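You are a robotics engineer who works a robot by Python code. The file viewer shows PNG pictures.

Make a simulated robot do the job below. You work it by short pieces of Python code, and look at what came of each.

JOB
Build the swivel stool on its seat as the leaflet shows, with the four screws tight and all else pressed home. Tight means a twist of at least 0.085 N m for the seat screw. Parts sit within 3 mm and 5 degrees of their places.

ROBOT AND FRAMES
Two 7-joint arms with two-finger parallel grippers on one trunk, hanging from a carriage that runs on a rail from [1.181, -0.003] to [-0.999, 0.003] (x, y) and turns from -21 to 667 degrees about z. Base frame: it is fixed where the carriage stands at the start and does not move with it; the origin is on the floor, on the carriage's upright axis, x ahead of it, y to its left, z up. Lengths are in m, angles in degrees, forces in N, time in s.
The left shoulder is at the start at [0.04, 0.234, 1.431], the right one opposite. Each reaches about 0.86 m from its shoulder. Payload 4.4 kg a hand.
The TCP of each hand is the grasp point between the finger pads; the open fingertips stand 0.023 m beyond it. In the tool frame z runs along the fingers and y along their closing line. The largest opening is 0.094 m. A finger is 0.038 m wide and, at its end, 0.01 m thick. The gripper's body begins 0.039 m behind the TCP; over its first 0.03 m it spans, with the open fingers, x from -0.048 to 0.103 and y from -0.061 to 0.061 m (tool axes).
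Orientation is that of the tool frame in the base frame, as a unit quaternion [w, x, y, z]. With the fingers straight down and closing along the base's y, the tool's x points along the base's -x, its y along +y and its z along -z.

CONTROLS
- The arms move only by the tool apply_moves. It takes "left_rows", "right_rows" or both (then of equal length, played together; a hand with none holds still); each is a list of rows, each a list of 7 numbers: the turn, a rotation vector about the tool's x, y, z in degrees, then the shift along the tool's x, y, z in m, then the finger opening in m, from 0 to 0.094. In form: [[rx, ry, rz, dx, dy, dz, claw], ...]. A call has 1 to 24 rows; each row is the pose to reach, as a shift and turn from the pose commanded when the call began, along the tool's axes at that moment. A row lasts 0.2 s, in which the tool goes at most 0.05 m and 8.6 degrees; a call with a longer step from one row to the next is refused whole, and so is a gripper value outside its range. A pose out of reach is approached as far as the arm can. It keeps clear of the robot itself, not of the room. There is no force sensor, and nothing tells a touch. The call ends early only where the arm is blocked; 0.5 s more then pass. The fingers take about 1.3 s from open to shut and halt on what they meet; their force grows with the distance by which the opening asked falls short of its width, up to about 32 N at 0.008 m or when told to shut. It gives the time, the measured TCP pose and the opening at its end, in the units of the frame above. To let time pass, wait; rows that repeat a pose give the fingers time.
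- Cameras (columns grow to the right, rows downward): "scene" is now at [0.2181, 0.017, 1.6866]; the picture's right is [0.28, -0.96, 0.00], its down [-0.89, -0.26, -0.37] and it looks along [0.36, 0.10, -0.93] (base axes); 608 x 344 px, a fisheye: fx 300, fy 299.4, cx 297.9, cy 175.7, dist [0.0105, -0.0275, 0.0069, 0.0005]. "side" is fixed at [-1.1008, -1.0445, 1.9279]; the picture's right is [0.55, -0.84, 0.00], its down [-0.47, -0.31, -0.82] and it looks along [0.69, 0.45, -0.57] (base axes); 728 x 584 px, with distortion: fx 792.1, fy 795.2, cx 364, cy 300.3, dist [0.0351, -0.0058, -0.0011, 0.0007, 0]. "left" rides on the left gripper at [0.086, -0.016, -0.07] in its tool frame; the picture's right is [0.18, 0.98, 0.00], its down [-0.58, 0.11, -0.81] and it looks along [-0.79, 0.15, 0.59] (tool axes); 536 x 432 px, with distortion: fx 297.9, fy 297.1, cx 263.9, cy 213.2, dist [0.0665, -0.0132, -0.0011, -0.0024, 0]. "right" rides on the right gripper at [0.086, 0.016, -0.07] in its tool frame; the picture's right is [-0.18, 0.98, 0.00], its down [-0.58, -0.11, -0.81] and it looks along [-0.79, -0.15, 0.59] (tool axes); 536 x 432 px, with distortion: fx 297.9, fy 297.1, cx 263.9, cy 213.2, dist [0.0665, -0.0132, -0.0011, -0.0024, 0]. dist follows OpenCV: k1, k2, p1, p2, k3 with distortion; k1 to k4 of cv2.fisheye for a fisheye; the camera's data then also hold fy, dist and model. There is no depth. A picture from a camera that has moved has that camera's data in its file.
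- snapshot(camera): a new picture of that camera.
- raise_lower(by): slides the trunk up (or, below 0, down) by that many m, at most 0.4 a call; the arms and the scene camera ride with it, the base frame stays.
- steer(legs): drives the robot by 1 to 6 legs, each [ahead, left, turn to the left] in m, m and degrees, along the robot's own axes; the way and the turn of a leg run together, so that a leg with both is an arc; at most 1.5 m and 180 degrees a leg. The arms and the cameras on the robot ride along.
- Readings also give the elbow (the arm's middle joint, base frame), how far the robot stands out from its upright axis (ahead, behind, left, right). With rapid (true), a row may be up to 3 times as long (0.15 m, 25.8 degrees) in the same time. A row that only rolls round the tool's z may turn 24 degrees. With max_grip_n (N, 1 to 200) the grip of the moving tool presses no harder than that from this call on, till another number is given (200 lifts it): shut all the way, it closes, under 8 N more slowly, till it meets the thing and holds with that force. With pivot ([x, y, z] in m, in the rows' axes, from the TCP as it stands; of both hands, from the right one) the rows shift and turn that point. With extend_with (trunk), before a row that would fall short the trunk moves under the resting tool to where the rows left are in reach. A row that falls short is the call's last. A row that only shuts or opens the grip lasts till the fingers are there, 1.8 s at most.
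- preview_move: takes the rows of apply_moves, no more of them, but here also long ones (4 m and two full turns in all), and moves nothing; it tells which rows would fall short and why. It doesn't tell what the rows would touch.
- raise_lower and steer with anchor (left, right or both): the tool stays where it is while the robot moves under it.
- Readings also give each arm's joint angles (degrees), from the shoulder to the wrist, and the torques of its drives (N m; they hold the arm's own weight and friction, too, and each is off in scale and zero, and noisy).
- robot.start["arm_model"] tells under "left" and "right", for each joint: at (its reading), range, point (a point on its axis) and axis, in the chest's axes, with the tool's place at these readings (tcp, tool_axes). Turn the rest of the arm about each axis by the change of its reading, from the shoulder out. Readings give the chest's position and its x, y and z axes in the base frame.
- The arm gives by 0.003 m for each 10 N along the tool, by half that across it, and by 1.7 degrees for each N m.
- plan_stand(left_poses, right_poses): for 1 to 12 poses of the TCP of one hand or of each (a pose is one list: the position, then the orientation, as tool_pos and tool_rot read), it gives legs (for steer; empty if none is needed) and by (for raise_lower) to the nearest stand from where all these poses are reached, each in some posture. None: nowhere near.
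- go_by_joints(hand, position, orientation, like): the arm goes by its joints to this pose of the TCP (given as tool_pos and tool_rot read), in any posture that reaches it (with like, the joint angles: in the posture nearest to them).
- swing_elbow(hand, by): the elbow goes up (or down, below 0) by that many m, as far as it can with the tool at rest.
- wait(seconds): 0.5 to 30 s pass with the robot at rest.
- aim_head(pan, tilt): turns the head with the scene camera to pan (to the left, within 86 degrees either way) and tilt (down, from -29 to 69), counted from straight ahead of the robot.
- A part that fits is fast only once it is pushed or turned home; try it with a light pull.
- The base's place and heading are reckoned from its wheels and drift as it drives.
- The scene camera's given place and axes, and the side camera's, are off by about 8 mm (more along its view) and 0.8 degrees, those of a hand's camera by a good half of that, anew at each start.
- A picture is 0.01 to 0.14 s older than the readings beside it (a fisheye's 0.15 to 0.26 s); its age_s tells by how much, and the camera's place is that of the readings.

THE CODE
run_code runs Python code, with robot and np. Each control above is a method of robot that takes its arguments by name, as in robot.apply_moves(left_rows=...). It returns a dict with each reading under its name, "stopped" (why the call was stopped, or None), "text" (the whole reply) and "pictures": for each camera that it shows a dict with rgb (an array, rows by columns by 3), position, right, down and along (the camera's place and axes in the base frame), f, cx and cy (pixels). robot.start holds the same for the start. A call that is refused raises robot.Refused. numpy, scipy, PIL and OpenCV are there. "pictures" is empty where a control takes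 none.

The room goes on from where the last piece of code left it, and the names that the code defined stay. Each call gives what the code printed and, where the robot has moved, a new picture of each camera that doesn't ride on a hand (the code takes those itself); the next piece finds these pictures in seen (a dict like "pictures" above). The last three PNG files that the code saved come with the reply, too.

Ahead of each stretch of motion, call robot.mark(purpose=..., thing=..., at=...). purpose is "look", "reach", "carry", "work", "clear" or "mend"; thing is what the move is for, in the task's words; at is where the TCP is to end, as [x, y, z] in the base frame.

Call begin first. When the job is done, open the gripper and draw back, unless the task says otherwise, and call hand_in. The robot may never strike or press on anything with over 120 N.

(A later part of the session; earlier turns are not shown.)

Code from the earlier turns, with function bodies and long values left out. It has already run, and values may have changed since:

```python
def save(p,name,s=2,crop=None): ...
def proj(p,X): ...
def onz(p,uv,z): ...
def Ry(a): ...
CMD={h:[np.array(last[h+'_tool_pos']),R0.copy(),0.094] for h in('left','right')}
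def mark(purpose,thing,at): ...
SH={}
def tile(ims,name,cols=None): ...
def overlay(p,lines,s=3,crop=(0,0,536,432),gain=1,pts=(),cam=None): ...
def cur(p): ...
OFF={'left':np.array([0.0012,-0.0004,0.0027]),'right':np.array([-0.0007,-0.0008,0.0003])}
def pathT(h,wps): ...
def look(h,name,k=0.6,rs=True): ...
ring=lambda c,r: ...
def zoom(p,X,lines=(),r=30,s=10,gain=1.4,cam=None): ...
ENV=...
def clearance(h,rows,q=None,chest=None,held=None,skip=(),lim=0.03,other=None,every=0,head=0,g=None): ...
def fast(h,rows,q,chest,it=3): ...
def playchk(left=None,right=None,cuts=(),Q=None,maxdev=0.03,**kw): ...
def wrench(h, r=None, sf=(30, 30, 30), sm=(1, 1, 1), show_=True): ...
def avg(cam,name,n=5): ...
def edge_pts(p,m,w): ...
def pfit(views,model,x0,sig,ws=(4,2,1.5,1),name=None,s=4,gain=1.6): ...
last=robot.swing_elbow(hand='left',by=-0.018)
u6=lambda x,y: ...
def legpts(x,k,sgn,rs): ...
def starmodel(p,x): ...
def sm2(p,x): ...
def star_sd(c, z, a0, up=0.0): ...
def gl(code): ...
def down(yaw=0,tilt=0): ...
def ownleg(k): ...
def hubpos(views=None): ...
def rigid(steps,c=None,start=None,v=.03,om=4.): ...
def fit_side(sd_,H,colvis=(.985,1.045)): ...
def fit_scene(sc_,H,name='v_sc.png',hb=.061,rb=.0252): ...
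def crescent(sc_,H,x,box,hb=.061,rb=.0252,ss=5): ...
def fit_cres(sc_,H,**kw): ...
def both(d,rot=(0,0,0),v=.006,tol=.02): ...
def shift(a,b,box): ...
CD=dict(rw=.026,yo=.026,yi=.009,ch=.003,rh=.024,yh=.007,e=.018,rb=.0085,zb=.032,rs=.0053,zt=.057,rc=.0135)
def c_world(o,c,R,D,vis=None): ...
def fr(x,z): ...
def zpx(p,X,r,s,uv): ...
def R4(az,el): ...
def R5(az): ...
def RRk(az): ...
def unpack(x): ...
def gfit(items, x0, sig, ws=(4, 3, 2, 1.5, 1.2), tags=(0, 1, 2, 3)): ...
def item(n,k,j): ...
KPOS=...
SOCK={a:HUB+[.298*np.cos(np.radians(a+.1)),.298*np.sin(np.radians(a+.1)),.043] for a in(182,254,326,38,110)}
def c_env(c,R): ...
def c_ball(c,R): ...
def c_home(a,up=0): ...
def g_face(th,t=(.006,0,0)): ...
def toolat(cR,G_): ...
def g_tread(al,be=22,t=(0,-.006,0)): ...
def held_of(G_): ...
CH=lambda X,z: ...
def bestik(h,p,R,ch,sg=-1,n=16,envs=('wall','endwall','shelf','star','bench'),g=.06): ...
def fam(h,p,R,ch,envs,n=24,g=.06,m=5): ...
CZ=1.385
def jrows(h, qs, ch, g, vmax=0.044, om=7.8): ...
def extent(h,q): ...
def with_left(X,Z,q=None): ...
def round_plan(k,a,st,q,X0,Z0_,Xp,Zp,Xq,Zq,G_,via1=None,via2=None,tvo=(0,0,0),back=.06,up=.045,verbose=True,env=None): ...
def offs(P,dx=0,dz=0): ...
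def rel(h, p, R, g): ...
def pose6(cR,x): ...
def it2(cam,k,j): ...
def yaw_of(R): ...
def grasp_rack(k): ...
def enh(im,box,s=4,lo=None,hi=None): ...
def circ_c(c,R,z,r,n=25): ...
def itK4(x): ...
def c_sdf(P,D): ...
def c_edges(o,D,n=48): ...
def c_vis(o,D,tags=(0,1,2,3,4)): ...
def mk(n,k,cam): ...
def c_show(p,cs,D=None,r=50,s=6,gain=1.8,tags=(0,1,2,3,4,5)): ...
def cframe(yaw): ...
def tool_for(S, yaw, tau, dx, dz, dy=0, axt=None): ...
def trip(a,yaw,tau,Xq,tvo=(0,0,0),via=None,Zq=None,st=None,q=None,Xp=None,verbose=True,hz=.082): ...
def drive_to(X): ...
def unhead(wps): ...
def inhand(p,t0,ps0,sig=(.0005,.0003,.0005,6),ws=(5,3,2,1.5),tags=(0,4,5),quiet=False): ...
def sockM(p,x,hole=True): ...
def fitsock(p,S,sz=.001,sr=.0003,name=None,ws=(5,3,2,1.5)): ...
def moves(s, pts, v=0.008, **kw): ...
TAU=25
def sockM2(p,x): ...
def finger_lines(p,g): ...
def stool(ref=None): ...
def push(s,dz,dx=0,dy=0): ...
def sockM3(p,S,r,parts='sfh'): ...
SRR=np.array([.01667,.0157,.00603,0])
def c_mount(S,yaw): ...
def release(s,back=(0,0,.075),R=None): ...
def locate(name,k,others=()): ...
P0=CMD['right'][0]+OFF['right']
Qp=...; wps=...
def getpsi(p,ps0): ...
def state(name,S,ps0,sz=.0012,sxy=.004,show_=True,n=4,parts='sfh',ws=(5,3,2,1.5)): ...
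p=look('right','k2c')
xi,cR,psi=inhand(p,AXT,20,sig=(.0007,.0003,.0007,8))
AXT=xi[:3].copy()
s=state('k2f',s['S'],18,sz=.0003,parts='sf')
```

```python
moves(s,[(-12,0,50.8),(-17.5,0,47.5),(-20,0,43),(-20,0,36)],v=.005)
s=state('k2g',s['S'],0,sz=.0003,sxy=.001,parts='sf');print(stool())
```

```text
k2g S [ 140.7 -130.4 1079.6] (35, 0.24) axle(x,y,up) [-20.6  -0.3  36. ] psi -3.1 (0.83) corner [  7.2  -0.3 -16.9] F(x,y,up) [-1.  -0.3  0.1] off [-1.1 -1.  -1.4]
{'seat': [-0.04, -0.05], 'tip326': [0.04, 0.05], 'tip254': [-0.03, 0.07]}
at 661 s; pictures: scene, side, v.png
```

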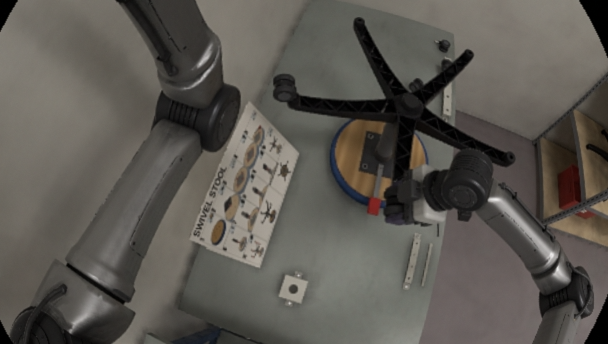

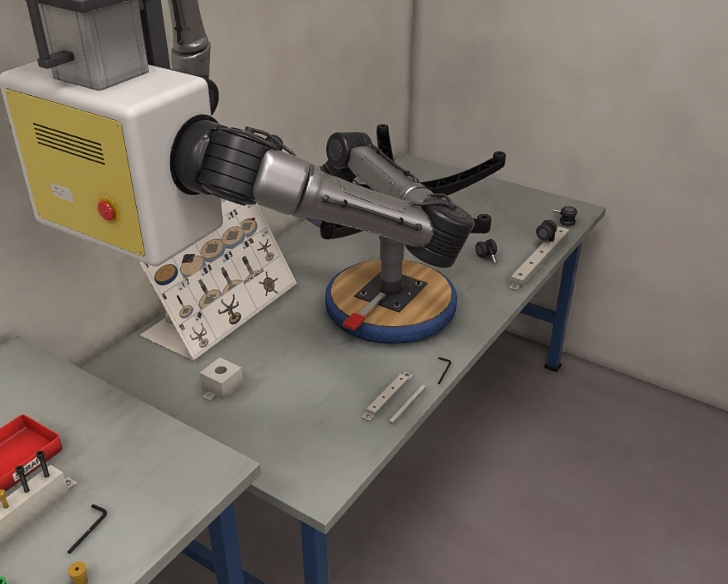

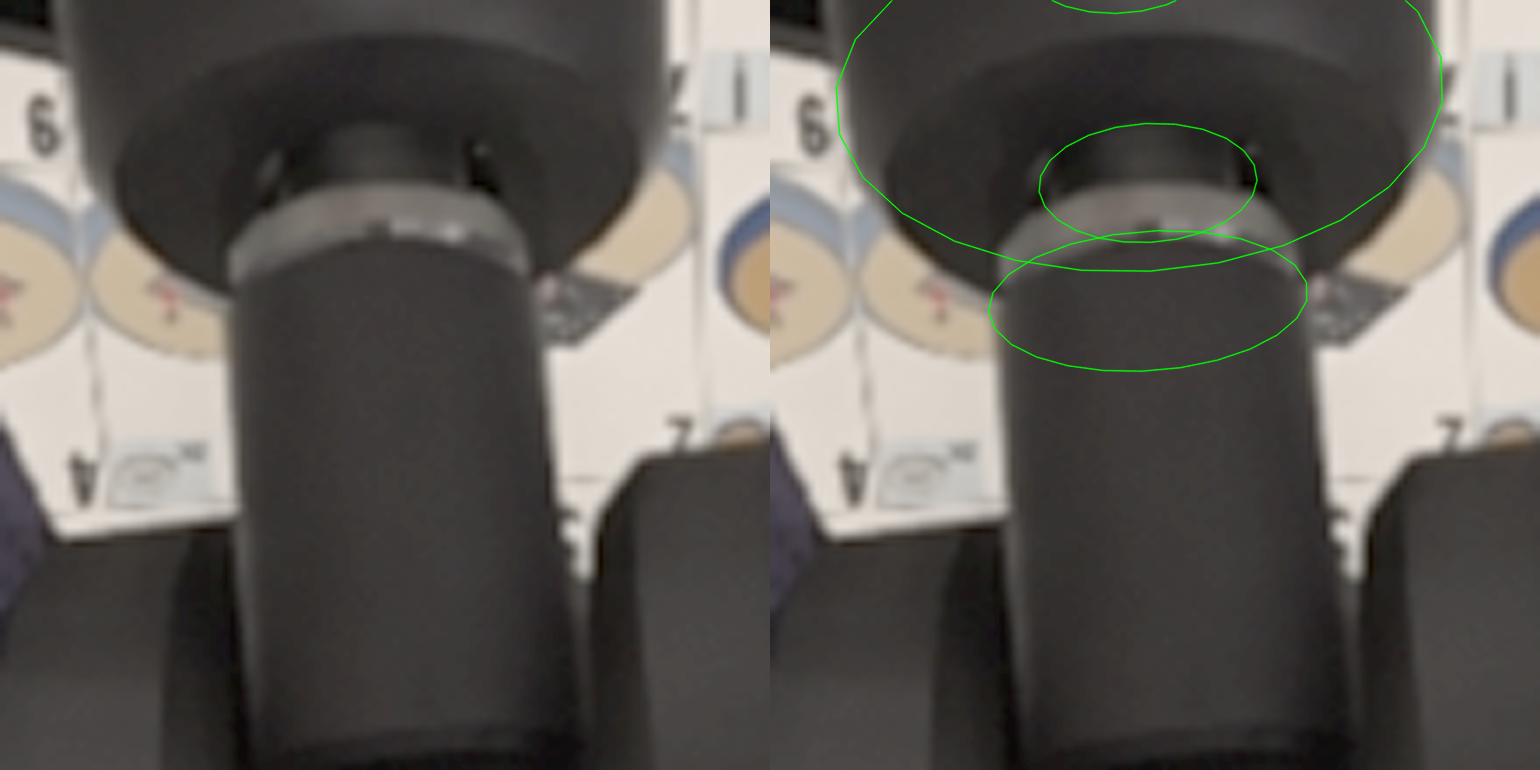

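```python
ims=[]
for k,(dz,dx) in enumerate(((4,1.8),(4,0),(4,0),(3,0))):
    push(s,dz,dx)
    s=state('k2h%d'%k,s['S'],0,sz=.0003,sxy=.001,parts='sf',show_=False);ims.append(zoom(s['p'],s['S']+[0,0,.005],[],50,4.8,2.2))
    if wrench('right',show_=False)[2]>21: break
print(stool());tile(ims,'v.png')
```

```text
k2h0 S [ 140.3 -128.8 1080.9] (35, 0.38) axle(x,y,up) [-18.4   0.2  32.9] psi 0.9 (0.72) corner [  5.6   0.3 -21.8] F(x,y,up) [-0.   4.2  4.1] off [-2.   0.2  0.8]
k2h1 S [ 140.7 -128.2 1080.8] (32, 0.48) axle(x,y,up) [-18.4   0.2  32.7] psi 0.7 (0.72) corner [  5.8   0.2 -21.9] F(x,y,up) [-3.4  5.2 14.4] off [-1.5  0.9  4.4]
k2h2 S [ 139.8 -127.8 1080. ] (31, 0.35) axle(x,y,up) [-18.2   0.1  33.1] psi 1.2 (0.68) corner [  5.5   0.2 -21.7] F(x,y,up) [-4.   7.1 21.3] off [-2.3  1.   8. ]
{'seat': [-0.05, -0.06], 'tip326': [0.01, -0.04], 'tip254': [-0.03, 0.18]}
at 663 s; pictures: scene, side, v.png
```

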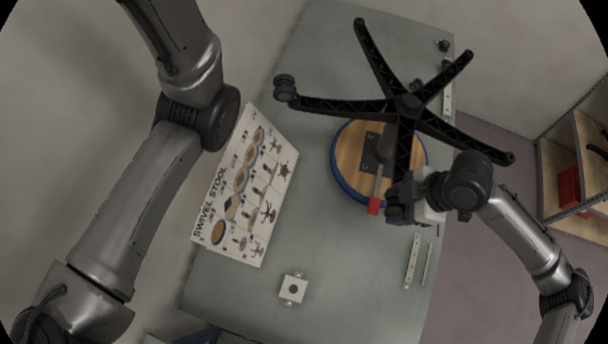

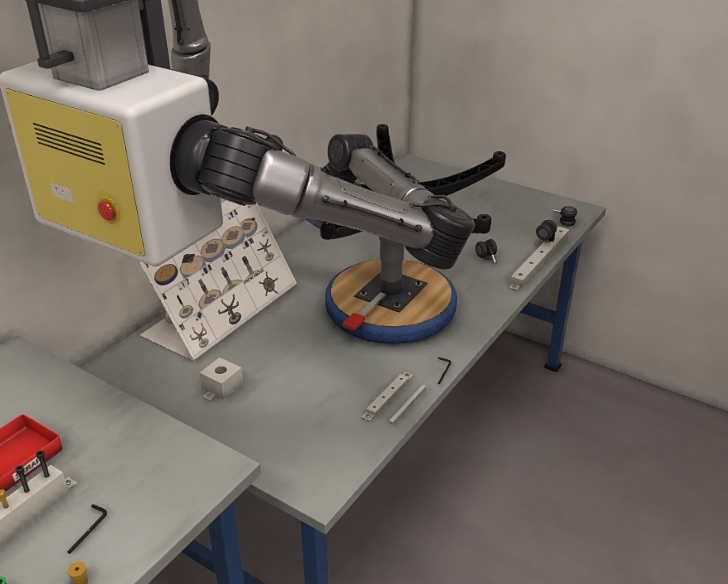

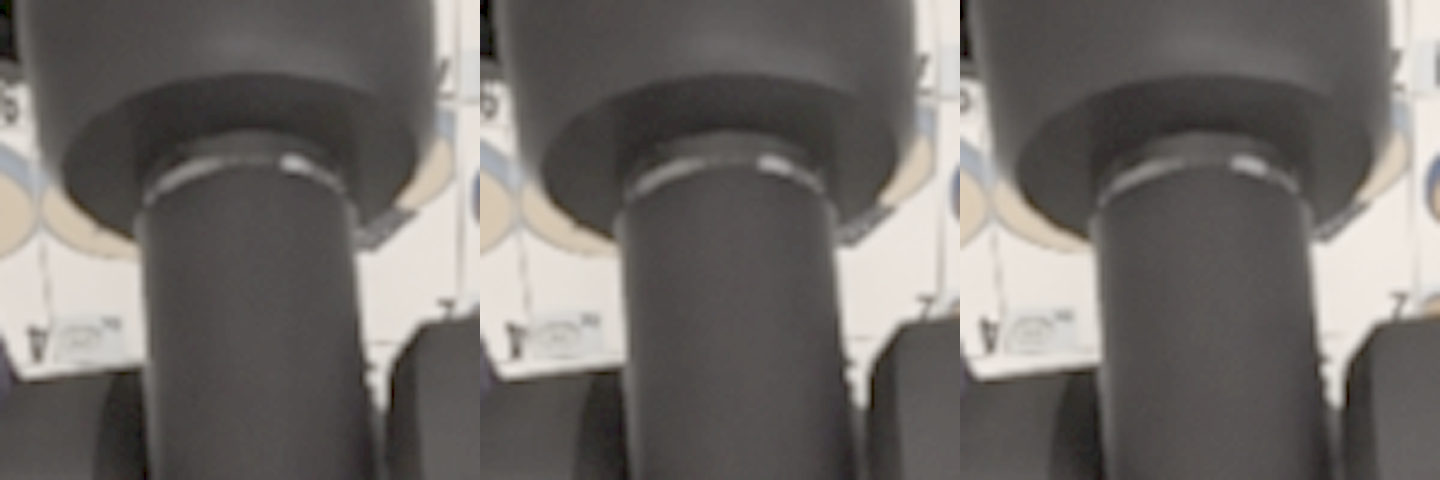

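```python
def pulltest(s,base,name,extra=3.5):
    pP=s['p'];dz=(s['p']['tcp']-CMD['right'][0]-OFF['right'])[2]*1e3-base
    push(s,-dz-extra);s2=state(name,s['S'],0,sz=.0003,sxy=.001,parts='sf',show_=False);print(stool())
    u=proj(cur(pP),s['S']);bx=(int(u[0])-42,int(u[1])-28,int(u[0])+42,int(u[1])-8)
    try: print('socket shift px',shift(pP,s2['p'],bx))
    except Exception as e: print(e)
    tile([zoom(q,s['S']+[0,0,.005],[],50,7,2.2) for q in(pP,s2['p'])],'v.png');return s2
s=pulltest(s,-1.4,'k2i')
```

```text
k2i S [ 140.6 -127.8 1082.2] (35, 0.35) axle(x,y,up) [-17.4   0.2  32.5] psi -1.6 (0.84) corner [  9.    0.3 -21.1] F(x,y,up) [  0.2   1.4 -10. ] off [-1.4  0.2 -3.2]
{'seat': [-0.03, -0.02], 'tip326': [0.06, 0.09], 'tip254': [0.13, 0.05]}
socket shift px [0.07 0.01]
at 664 s; pictures: scene, side, v.png
```

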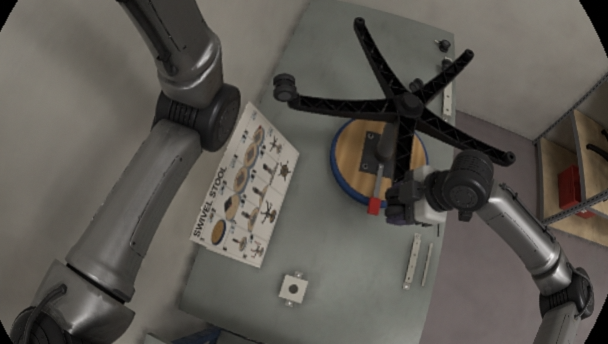

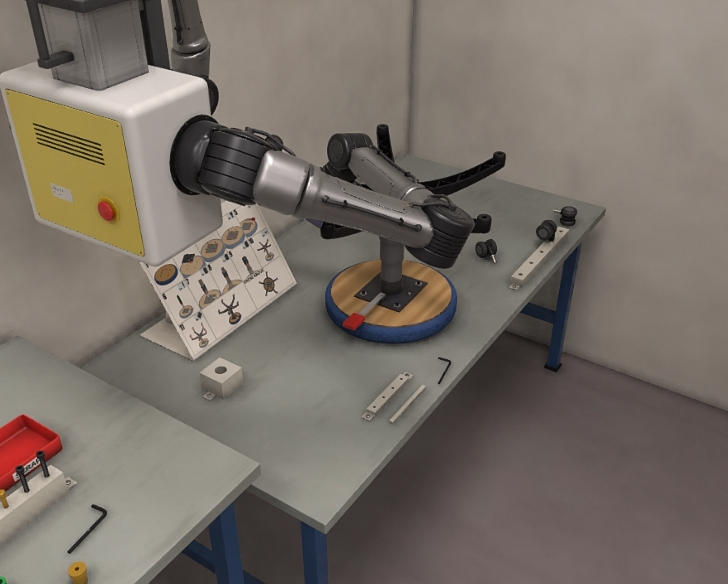

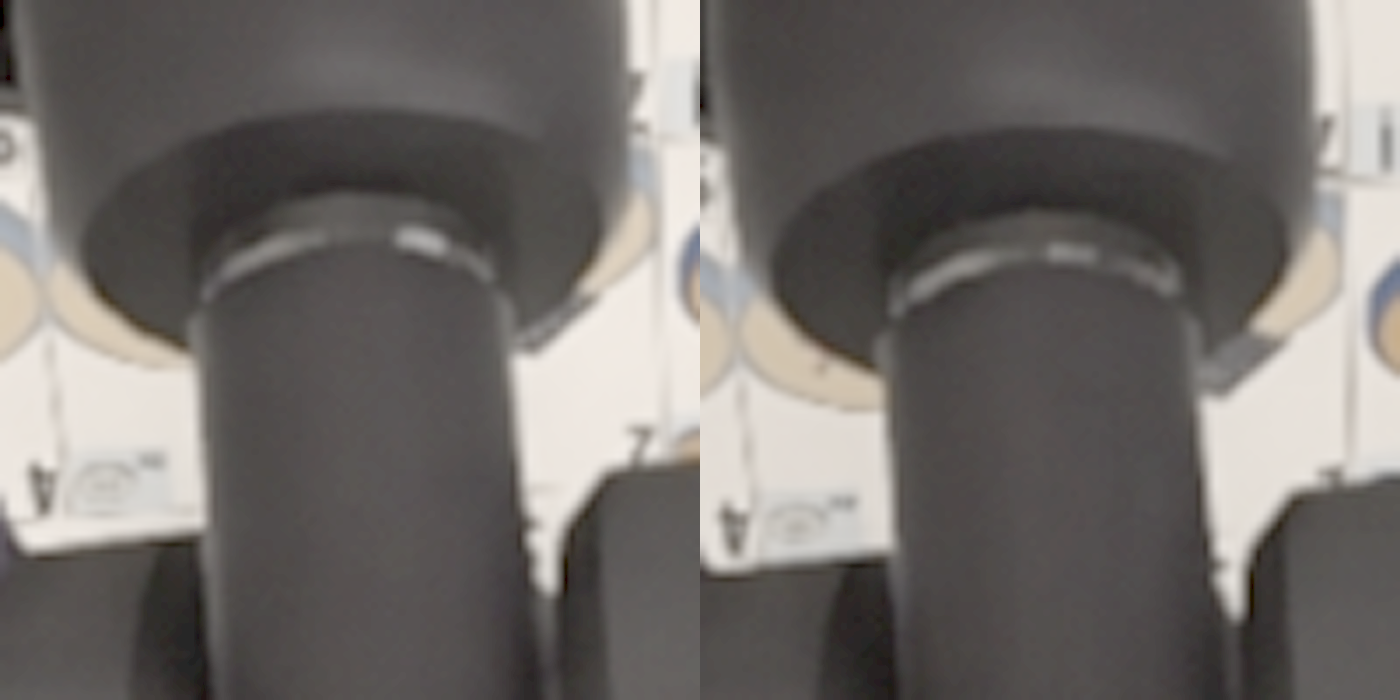

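```python
ENV['M182']=c_ball(*c_mount(s['S'],101))
q2_=release(s,(0,-.01,.078));p=look('right','k2z');print(stool())
g=toolat(KPOS['K3'],g_face(0,(.007,0,0)));mark('reach','caster',g[0])
drive_to(.70)
rr=pathT('right',[(g[0]+[.01,.02,.115],down(91,3),.064),(g[0]+[0,0,.062],g[1],.064)]);with_left(last['chest position'][0],CZ)
QR=clearance('right',[(p_+OFF['right'],R,g_) for p_,R,g_ in rr],lim=.05)
playchk(None,rr,Q={'right':QR},tol=.016)
new=locate('k3a','K3')
save(zoom(q2_,s['S']+[0,0,.02],[],110,3,2),'v2.png',1)
```

```text
right pos [ 0.1397 -0.1292  1.1879] err [ 2.2  4.5 -7.4] rot [-0.5  0.3  0. ] grip 0.0636 q [60.5, 47.3, -62.4, 123.0, 88.2, -83.6, -29.5] elb [0.0183, -0.4822, 1.2601] tq [16.4, 3.6, 8.26, 1.65, 0.17, 0.37, -0.03]
t 666.4 chest [-0.2791, 0.0014, 1.3836] stopped None
k2z tcp [ 0.1396 -0.129   1.1885] off [ 2.1  4.7 -6.8] cam-meas [-0.2  0.4  1.2] rot [-0.3   0.03  0.06]
{'seat': [-0.02, -0.08], 'tip326': [0.05, 0.04], 'tip254': [0.05, 0.06]}
left pos [1.0648 0.1573 1.7846] err [ -0.4 -10.4   5.4] rot [0.4 0.5 0.1] grip 0.0656 q [72.6, -2.0, -8.1, 118.2, 1.5, -11.5, -27.7] elb [1.0987, 0.216, 1.3015] tq [19.11, -1.35, 2.53, 0.64, -0.08, -0.23, 0.2]
right pos [ 1.1074 -0.1402  1.1872] err [ 1.1  4.7 -8.1] rot [ 0.   0.1 -0.1] grip 0.0636 q [60.5, 47.3, -62.4, 123.0, 88.3, -83.6, -29.6] elb [0.9802, -0.4909, 1.2606] tq [15.9, 3.53, 8.15, 1.55, -0.01, 0.48, 0.0]
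t 671.5 chest [0.6915, -0.0016, 1.3834] stopped None
robot [ 0.6936 -0.0027  0.3   ] None
right 12 rows; end q [ 24.  58. -82. 100.  40. -51. -33.] elb [ 0.83 -0.54  1.18] short 0.000 margin [ 90.  71.  65.  18.  77.  32. 137.] max step 6.0
   close: [('finger', 'K3', 16, 11)]
right pos [ 0.975  -0.3487  0.7993] err [ 1.7  3.9 -7. ] rot [-0.2  0.  -0.1] grip 0.0636 q [23.3, 58.5, -81.3, 99.8, 40.3, -51.4, -32.8] elb [0.8252, -0.536, 1.1837] tq [8.63, 11.29, 4.87, 3.55, -0.09, 0.02, -0.03]
t 674.7 chest [0.6924, -0.0017, 1.3866] stopped None
row 12 right elbow off prediction 2 mm [23.3, 58.5, -81.3, 99.8, 40.3, -51.4, -32.8]
k3a tcp [ 0.9749 -0.3489  0.7995] off [ 1.6  3.7 -6.7] cam-meas [-0.2 -0.3  0.4] rot [0.14 0.01 0.04]
[ 0.1  0.1 -0.6] [-0.1] (214, 0.19)
at 675 s; pictures: scene, side, v.png, v2.png
```

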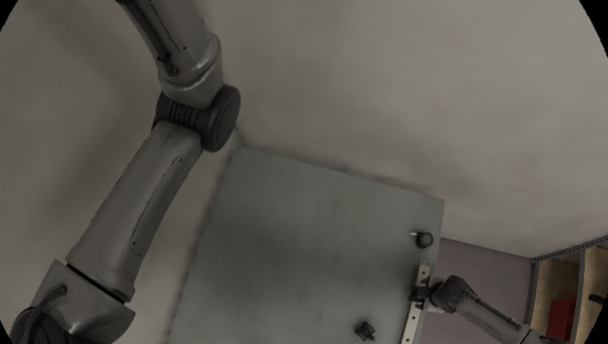

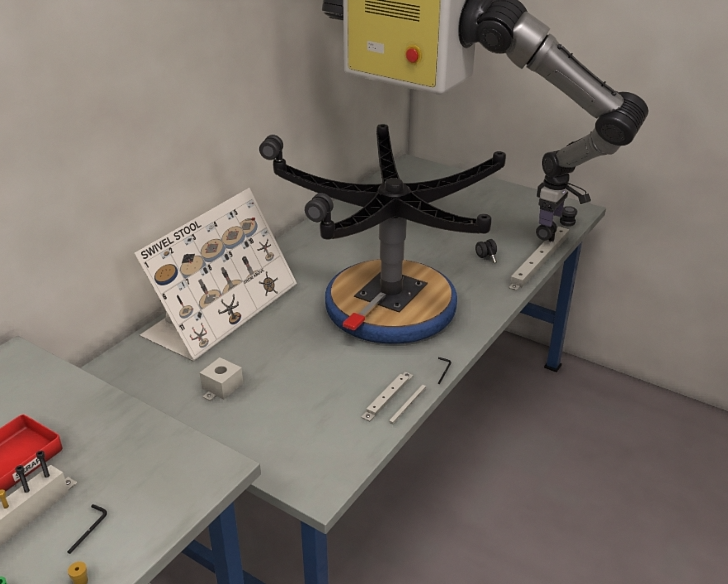

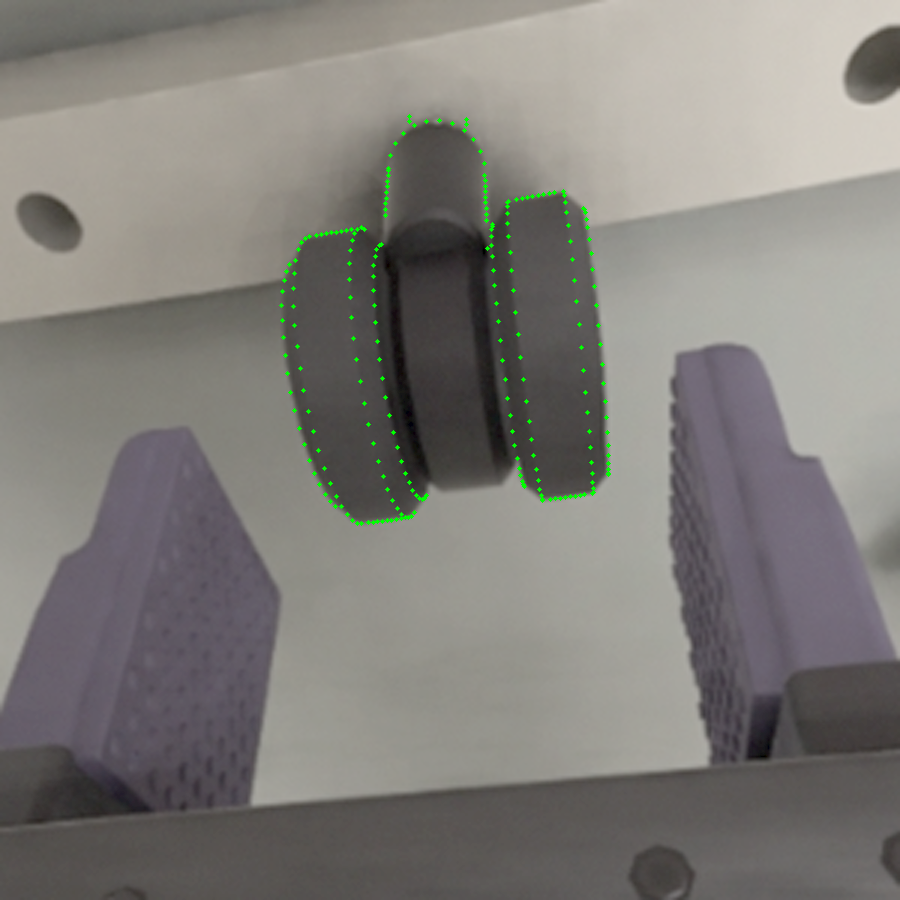

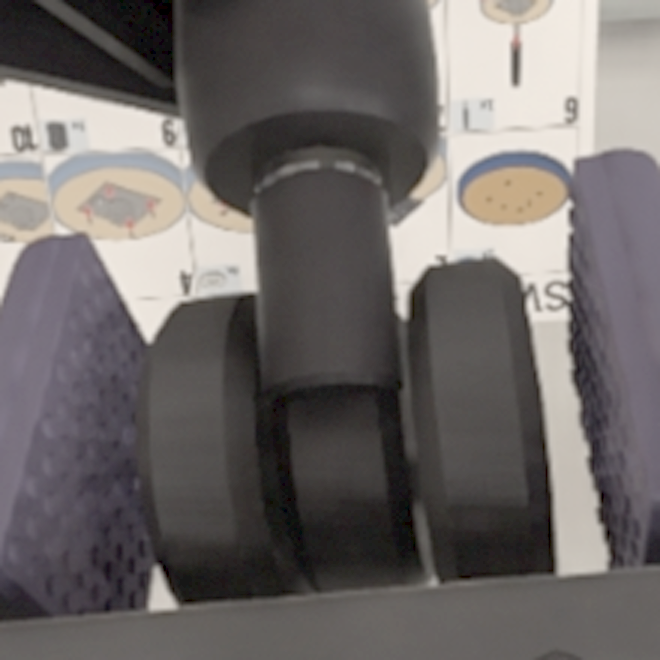

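```python
KPOS['K3']=new[0];ENV.pop('K3',None)
g=toolat(KPOS['K3'],g_face(0,(.007,0,0)));Xp=last['chest position'][0];qg=fast('right',[(g[0],g[1],0)],np.array(last['right_joint angles']),CH(Xp,CZ),it=6)[0][-1]
for yaw,dx,tvo in((90,.50,(0,0,0)),(110,.5,(0,0,0)),(70,.52,(0,0,0)),(130,.48,(0,0,0)),(100,.55,(0,0,0))):
    print(yaw,dx);trip(254,yaw,25,round(SOCK[254][0]-dx,2),tvo,st=[g[0],g[1],0],q=qg,Xp=Xp,via=[(g[0]+[0,0,.09],g[1],0)])
sc_=avg('scene','k3_scene',3)
save(overlay(sc_,[[(.5,-.7,z),(1.4,-.7,z)] for z in(.9,1.3)],3,(300,120,608,344),1.4),'v.png',1)
```

```text
90 0.5
  254 -0.14 lift 13 mar 34 step 8 [ 58.  70. -61.  91. 103. -81. -73.] {'shelf': 44, 'crack': 59}
  254 -0.14 place 4 mar 34 step 3 [ 54.  67. -63.  93. 100. -75. -71.] {'shelf': 54}
     drive {'shelf': 53, 'star': 9}
110 0.5
  254 -0.14 lift 13 mar 24 step 9 [ 62.  65. -64.  85. 104. -91. -93.] {'endwall': 56, 'shelf': 50, 'crack': 60}
  254 -0.14 place 4 mar 24 step 3 [ 57.  64. -66.  89. 101. -84. -90.] {'shelf': 68}
     drive {'endwall': 56, 'shelf': 68, 'star': 9}
70 0.52
  254 -0.16 lift 13 mar 34 step 8 [ 56.  71. -59.  95.  99. -73. -52.] {'shelf': 43, 'crack': 60}
  254 -0.16 place 4 mar 42 step 3 [ 53.  66. -61.  93.  95. -68. -50.] {'shelf': 50}
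     drive {'shelf': 50, 'star': 9}
130 0.48
  254 -0.12 lift 13 mar 17 step 10 [  65.   63.  -67.   85.  103.  -98. -109.] {'endwall': 48, 'shelf': 52, 'crack': 59}
  254 -0.12 place 4 mar 17 step 4 [  59.   64.  -68.   91.  101.  -91. -107.] {}
     drive {'endwall': 48, 'star': 9}
100 0.55
  254 -0.19 lift 14 mar 25 step 8 [ 64.  59. -63.  76. 101. -90. -87.] {'endwall': 16, 'shelf': 56, 'crack': 56}
  254 -0.19 place 4 mar 25 step 3 [ 60.  58. -64.  79. 100. -83. -84.] {}
     drive {'endwall': 16, 'star': 9}
at 675 s; pictures: v.png
```

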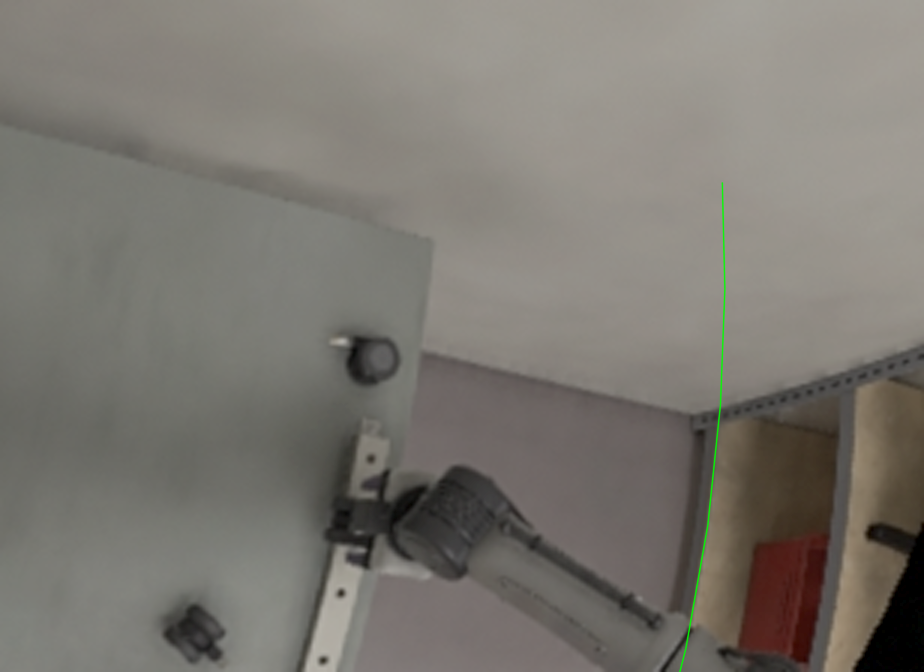

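```python
print(onz(cur(sc_),(700/3+300,420/3+120),0.))
OFF['right']=SH['k3a']['tcp']-CMD['right'][0]
grasp_rack('K3')
p=look('right','k3b',rs=False);xi,cR,psi=inhand(p,p['Rt'].T@(KPOS['K3'][0]-p['tcp']),0,sig=(.001,.0005,.001,1))
assert .046<last['right_gripper_width']<.051
AXT=xi[:3].copy();P0=CMD['right'][0]+OFF['right']
wps,Qp=trip(254,90,25,-.125,via=[(P0+[0,0,.035],CMD['right'][1],0,.02),(P0+[0,0,.09],CMD['right'][1],0)])
mark('carry','caster',tool_for(SOCK[254],90,25,-.02,.035)[0])
playchk(None,pathT('right',unhead(wps)),Q={'right':Qp},tol=.016)
drive_to(-.125)
p=look('right','k3c');xi,cR,psi=inhand(p,AXT,22,sig=(.0007,.0003,.0007,8))
tile([overlay(p,[ring(SOCK[254],.0058),ring(SOCK[254],.0155)],1.7,gain=1.8),c_show(p,[cR],r=90,s=4)],'v.png')
```

```text
[ 1.3755 -1.5041  0.    ]
right pos [ 0.976  -0.3465  0.7368] err [ 2.   5.5 -7.4] rot [-0.1  0.2  0.1] grip 0.0597 q [21.5, 51.2, -82.2, 86.6, 40.7, -45.7, -36.3] elb [0.8297, -0.5071, 1.1434] tq [8.22, 10.45, 4.51, 3.12, -0.18, 0.02, 0.01]
t 676.3 chest [0.6924, -0.0017, 1.3866] stopped None
right pos [ 0.9746 -0.3466  0.7373] err [ 0.6  5.4 -6.9] rot [-0.1  0.2  0.1] grip 0.0485 q [21.5, 51.3, -82.2, 86.6, 40.7, -45.6, -36.3] elb [0.8307, -0.5049, 1.1419] tq [8.0, 9.63, 4.43, 2.85, -0.17, 0.07, -0.01]
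t 677.6 chest [0.6924, -0.0016, 1.3866] stopped None
right F [ 0.3 -0.8  0.8] M [0.21 0.17 0.04] sd [1.06 0.76 1.62 0.19 0.23 0.03]
k3b tcp [ 0.9748 -0.3474  0.738 ] off [ 0.8  4.5 -6.2] cam-meas [ 0.3 -1.6  1.4] rot [-0.11  0.25  0.11]
axle in tool [-5.58 -0.21  0.68] rel -3.2 psi -3.3 [0.12 0.03 0.14 0.53] (112, 0.19)
  254 -0.125 lift 14 mar 33 step 8 [ 57.  72. -60.  95. 104. -80. -72.] {'bench': 46, 'shelf': 42, 'crack': 19}
  254 -0.125 place 4 mar 35 step 3 [ 53.  69. -63.  97. 100. -74. -69.] {'shelf': 48}
     drive {'shelf': 48, 'star': 10}
right pos [ 1.1738 -0.4298  1.16  ] err [ 0.2  2.4 -6.2] rot [0.2 0.3 0.1] grip 0.0485 q [56.7, 72.4, -60.0, 95.5, 104.1, -80.5, -71.3] elb [0.8569, -0.5856, 1.316] tq [13.64, 8.4, 9.64, 0.72, 0.38, 0.17, -0.07]
t 681.0 chest [0.6923, -0.0009, 1.3814] stopped None
row 14 right elbow off prediction 3 mm [56.7, 72.4, -60.0, 95.5, 104.1, -80.5, -71.3]
left pos [0.2562 0.1553 1.7852] err [  5.9 -12.4   6. ] rot [0.3 0.6 0.3] grip 0.0656 q [73.0, -2.0, -8.1, 117.9, 1.5, -11.6, -27.7] elb [0.2879, 0.2171, 1.3018] tq [18.2, -1.03, 2.6, -0.32, -0.07, -0.13, 0.22]
right pos [ 0.3586 -0.4317  1.1609] err [ 7.2  1.8 -5.3] rot [0.2 0.1 0.1] grip 0.0485 q [56.7, 72.4, -60.0, 95.5, 104.1, -80.5, -71.4] elb [0.04, -0.5842, 1.3164] tq [14.05, 9.01, 9.32, 0.47, 0.43, 0.27, -0.07]
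t 685.5 chest [-0.1181, 0.0005, 1.3814] stopped None
robot [-0.1231  0.0018 -0.4   ] None
k3c tcp [ 0.3578 -0.4316  1.1606] off [ 6.4  1.9 -5.6] cam-meas [-1.6  0.3 -0.7] rot [0.19 0.14 0.14]
axle in tool [-5.31 -0.23  1.28] rel 21.2 psi 46.4 [0.14 0.03 0.16 0.33] (123, 0.22)
at 686 s; pictures: scene, side, v.png
```

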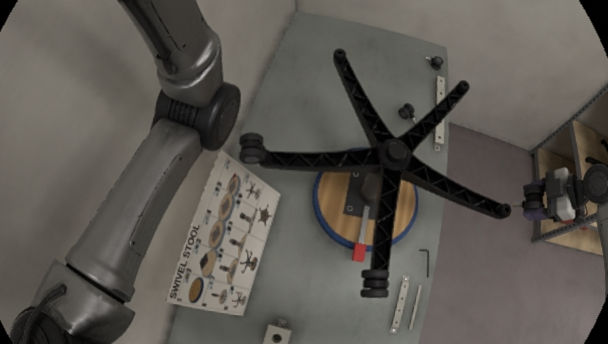

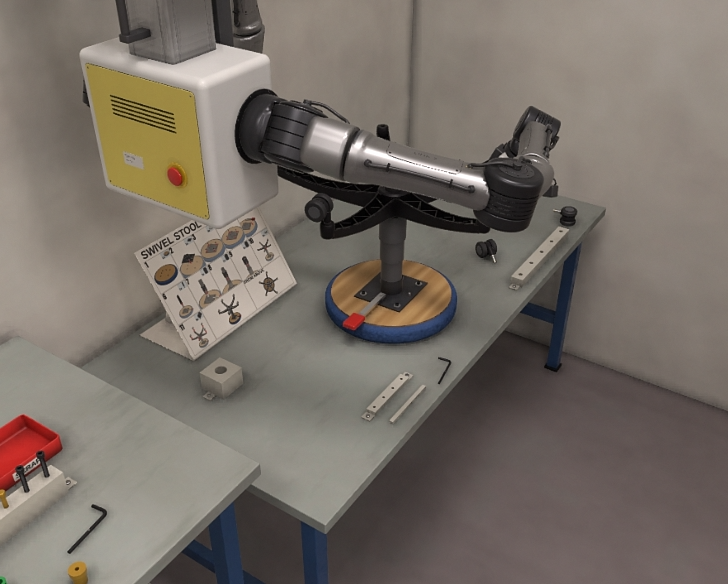

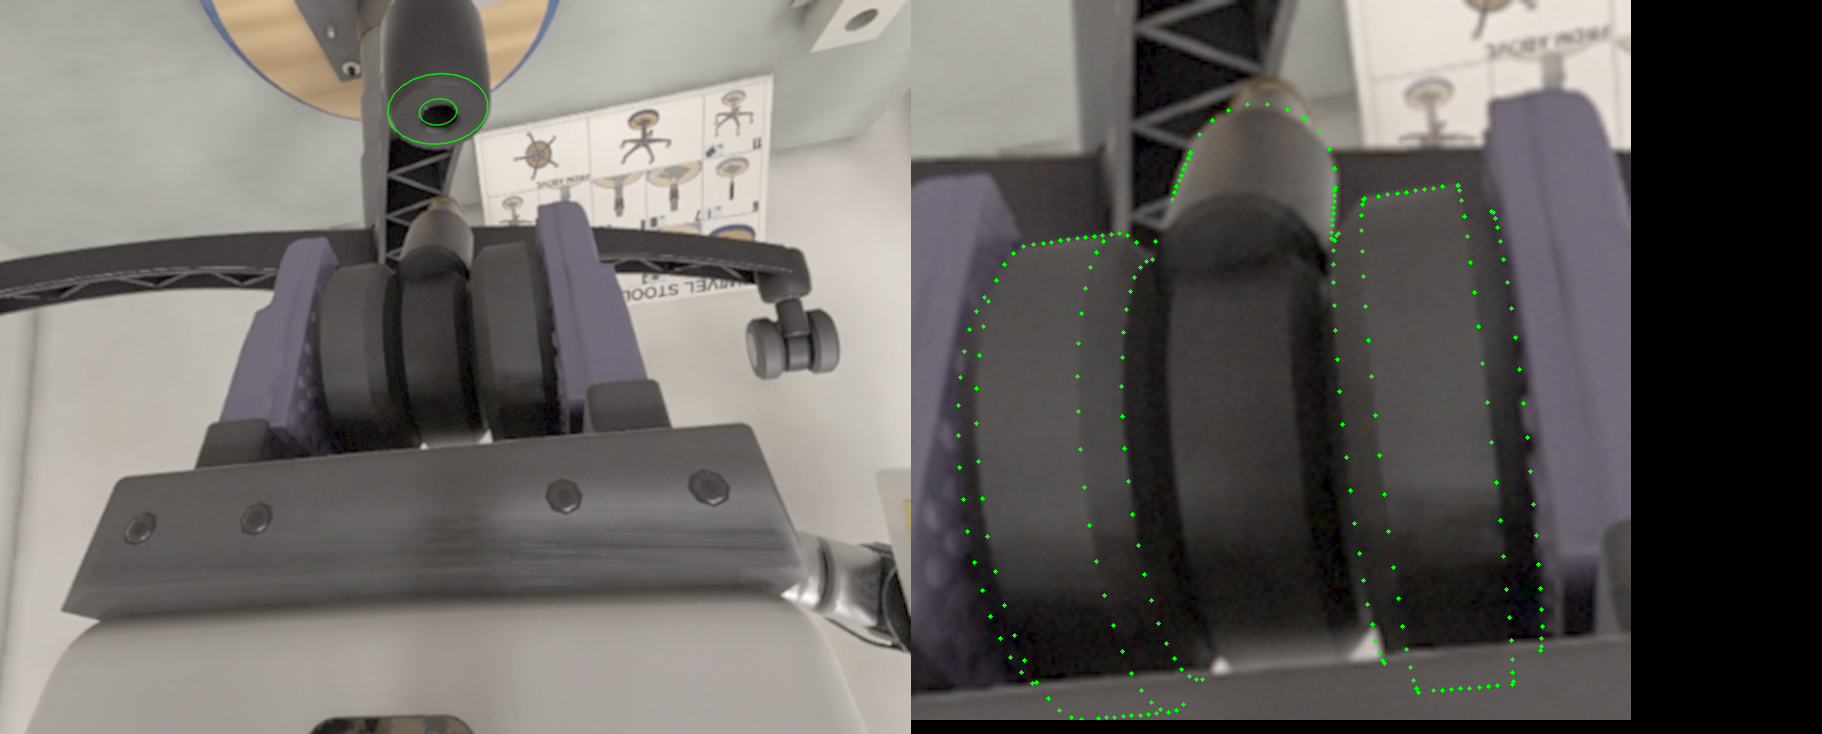

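```python
AXT=xi[:3].copy()
s=state('k3d',SOCK[254]+[0,.002,.0002],47,sz=.0004,show_=False)
moves(s,[(23.5,0,61)],v=.012)
s=state('k3e',s['S'],47,sz=.0004)
```

```text
k3d S [ 357.6 -401.8 1077.7] (71, 0.18) axle(x,y,up) [24.4 -0.8 83.9] psi 46.5 (0.87) corner [ 2.2 -0.6 28.5] F(x,y,up) [-0.8  0.5 -0.5] off [ 2.1 -0.9  0.3]
k3e S [ 357.  -401.7 1078.1] (63, 0.19) axle(x,y,up) [23.8  0.7 60.7] psi 45.8 (0.81) corner [2.3 1.1 5. ] F(x,y,up) [ 1.1 -0.1 -0.1] off [ 0.8 -1.1  0.4]
at 687 s; pictures: scene, side, v.png
```

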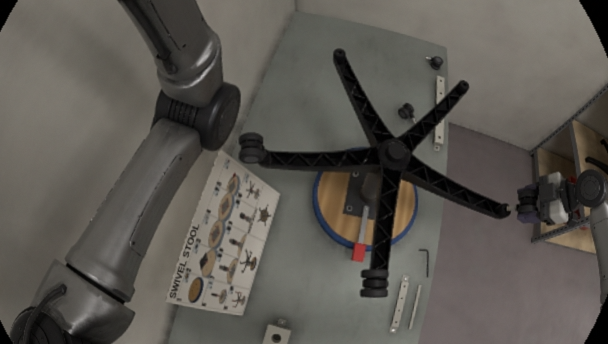

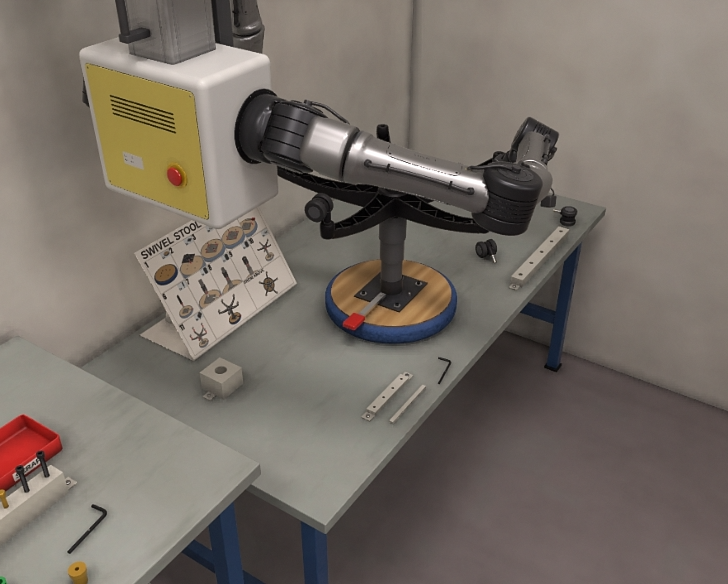

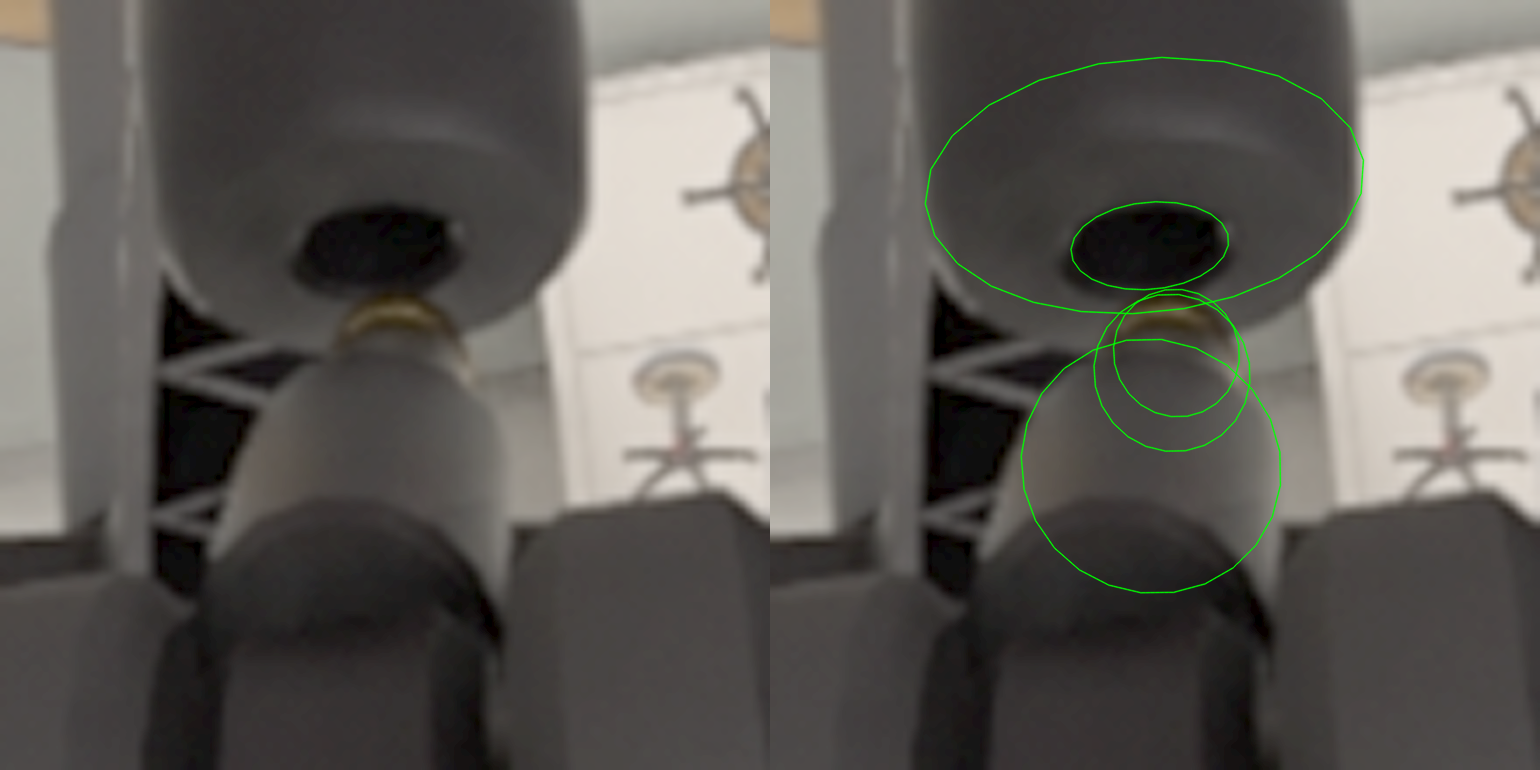

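```python
mark('work','caster',tool_for(s['S'],90,25,-.02,.035)[0])
moves(s,[(23.4,0,56),(23.2,0,51.2,.004),(18,0,52.4),(11.5,0,54.2),(3.5,0,54.9),(-4,0,54.2),(-10,0,52.3)],v=.005)
s=state('k3f',s['S'],10,sz=.0002,sxy=.001,parts='sf')
```

```text
k3f S [ 357.1 -404.2 1081.1] (40, 0.24) axle(x,y,up) [-12.6  -0.7  48.2] psi 5.5 (0.63) corner [ 6.9 -0.6 -8.3] F(x,y,up) [-1.   0.7 -0.7] off [ 1.6 -1.1 -0.7]
at 690 s; pictures: scene, side, v.png
```

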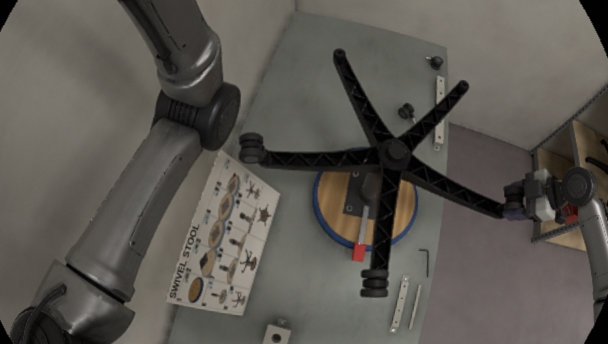

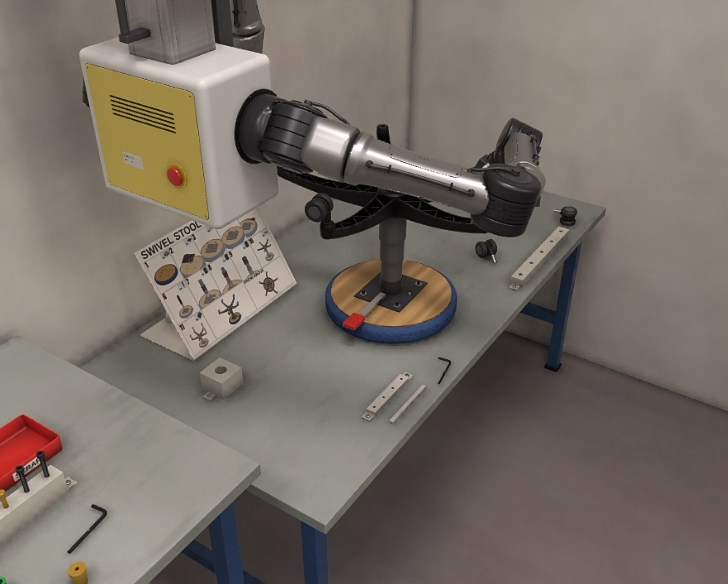

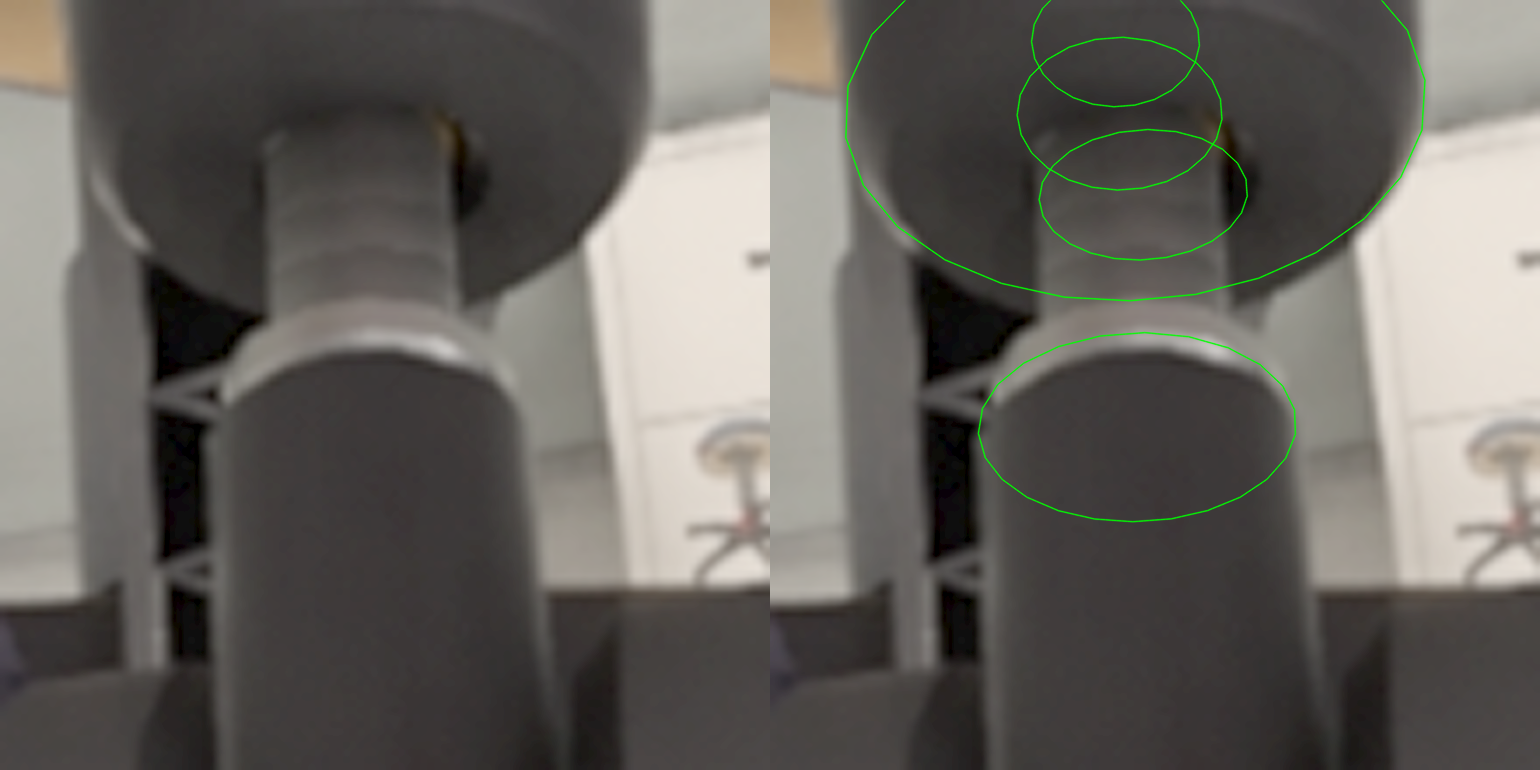

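```python
s['S']=np.array([.3571,-.4030,1.0798]);s['d']=s['F'].T@(s['cR'][0]-s['S'])*[1,1,-1];print(s['d'])
moves(s,[(-15.5,.2,46.5),(-17,.2,42),(-17,.2,33)],v=.005)
s=state('k3g',s['S'],0,parts='',show_=False);ims=[zoom(s['p'],s['S']+[0,0,.005],[],50,4.8,2.2)]
def presshome(s,name,ims,first=4,Fmax=21):
    for k,dz in enumerate((first,4,4,3,2)):
        push(s,dz);s=state(name+str(k),s['S'],0,parts='',show_=False);ims.append(zoom(s['p'],s['S']+[0,0,.005],[],50,4.8,2.2))
        if wrench('right',show_=False)[2]>Fmax: break
    print(stool());tile(ims[-4:],'v.png');return s
tile(ims,'v.png')
```

```text
[-0.0114 -0.0007  0.0495]
k3g S [ 357.1 -403.  1079.8] None axle(x,y,up) [-16.9  -0.3  34.2] psi -2.3 (0.75) corner [ 10.1  -0.2 -19.1] F(x,y,up) [-0.3  3.6  2.9] off [ 2.1 -1.2  0.5]
at 691 s; pictures: scene, side, v.png
```

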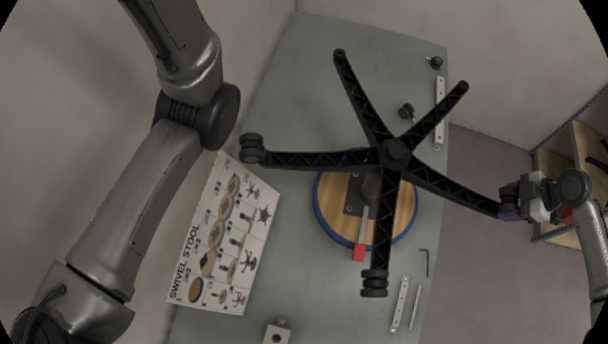

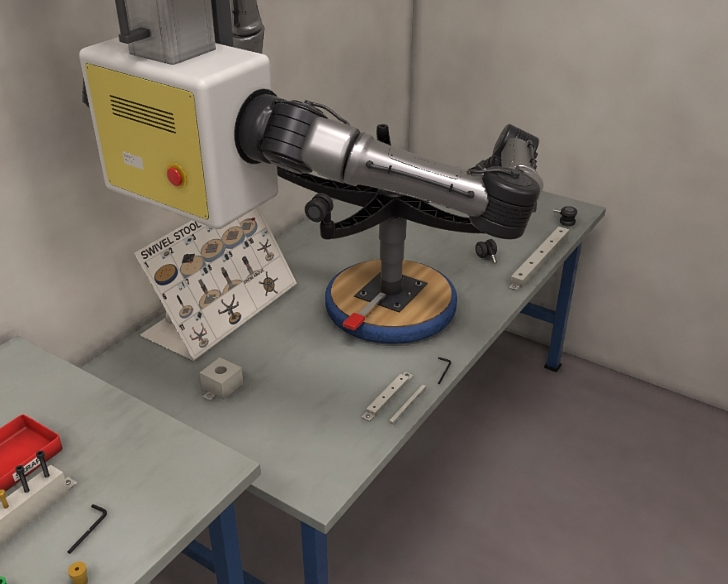

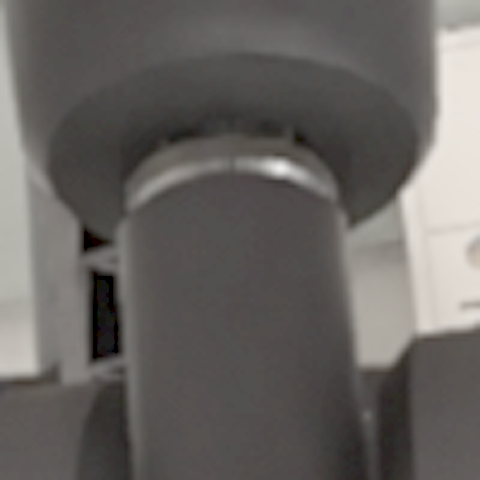

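```python
push(s,3,1.8,.3);s=state('k3h',s['S'],0,parts='',show_=False);ims.append(zoom(s['p'],s['S']+[0,0,.005],[],50,4.8,2.2))
s=presshome(s,'k3i',ims,first=5)
```

```text
k3h S [ 357.1 -403.  1079.8] None axle(x,y,up) [-16.   -0.5  33.9] psi 1.3 (0.80) corner [  7.6  -0.4 -21. ] F(x,y,up) [-5.6  5.1  8.8] off [ 2.6 -0.2  3.2]
k3i0 S [ 357.1 -403.  1079.8] None axle(x,y,up) [-16.2  -0.   33.7] psi 1.1 (0.80) corner [  7.7   0.1 -21.1] F(x,y,up) [-5.9  4.1 19.4] off [ 2.1 -0.1  7.9]
k3i1 S [ 357.1 -403.  1079.8] None axle(x,y,up) [-16.1  -0.   33.6] psi 1.3 (0.84) corner [  7.6   0.1 -21.3] F(x,y,up) [-8.6  7.1 27. ] off [ 2.1 -0.1 11.8]
{'seat': [0.02, 0.03], 'tip326': [2.4, -3.81], 'tip254': [-16.21, 1.27]}
at 693 s; pictures: scene, side, v.png
```

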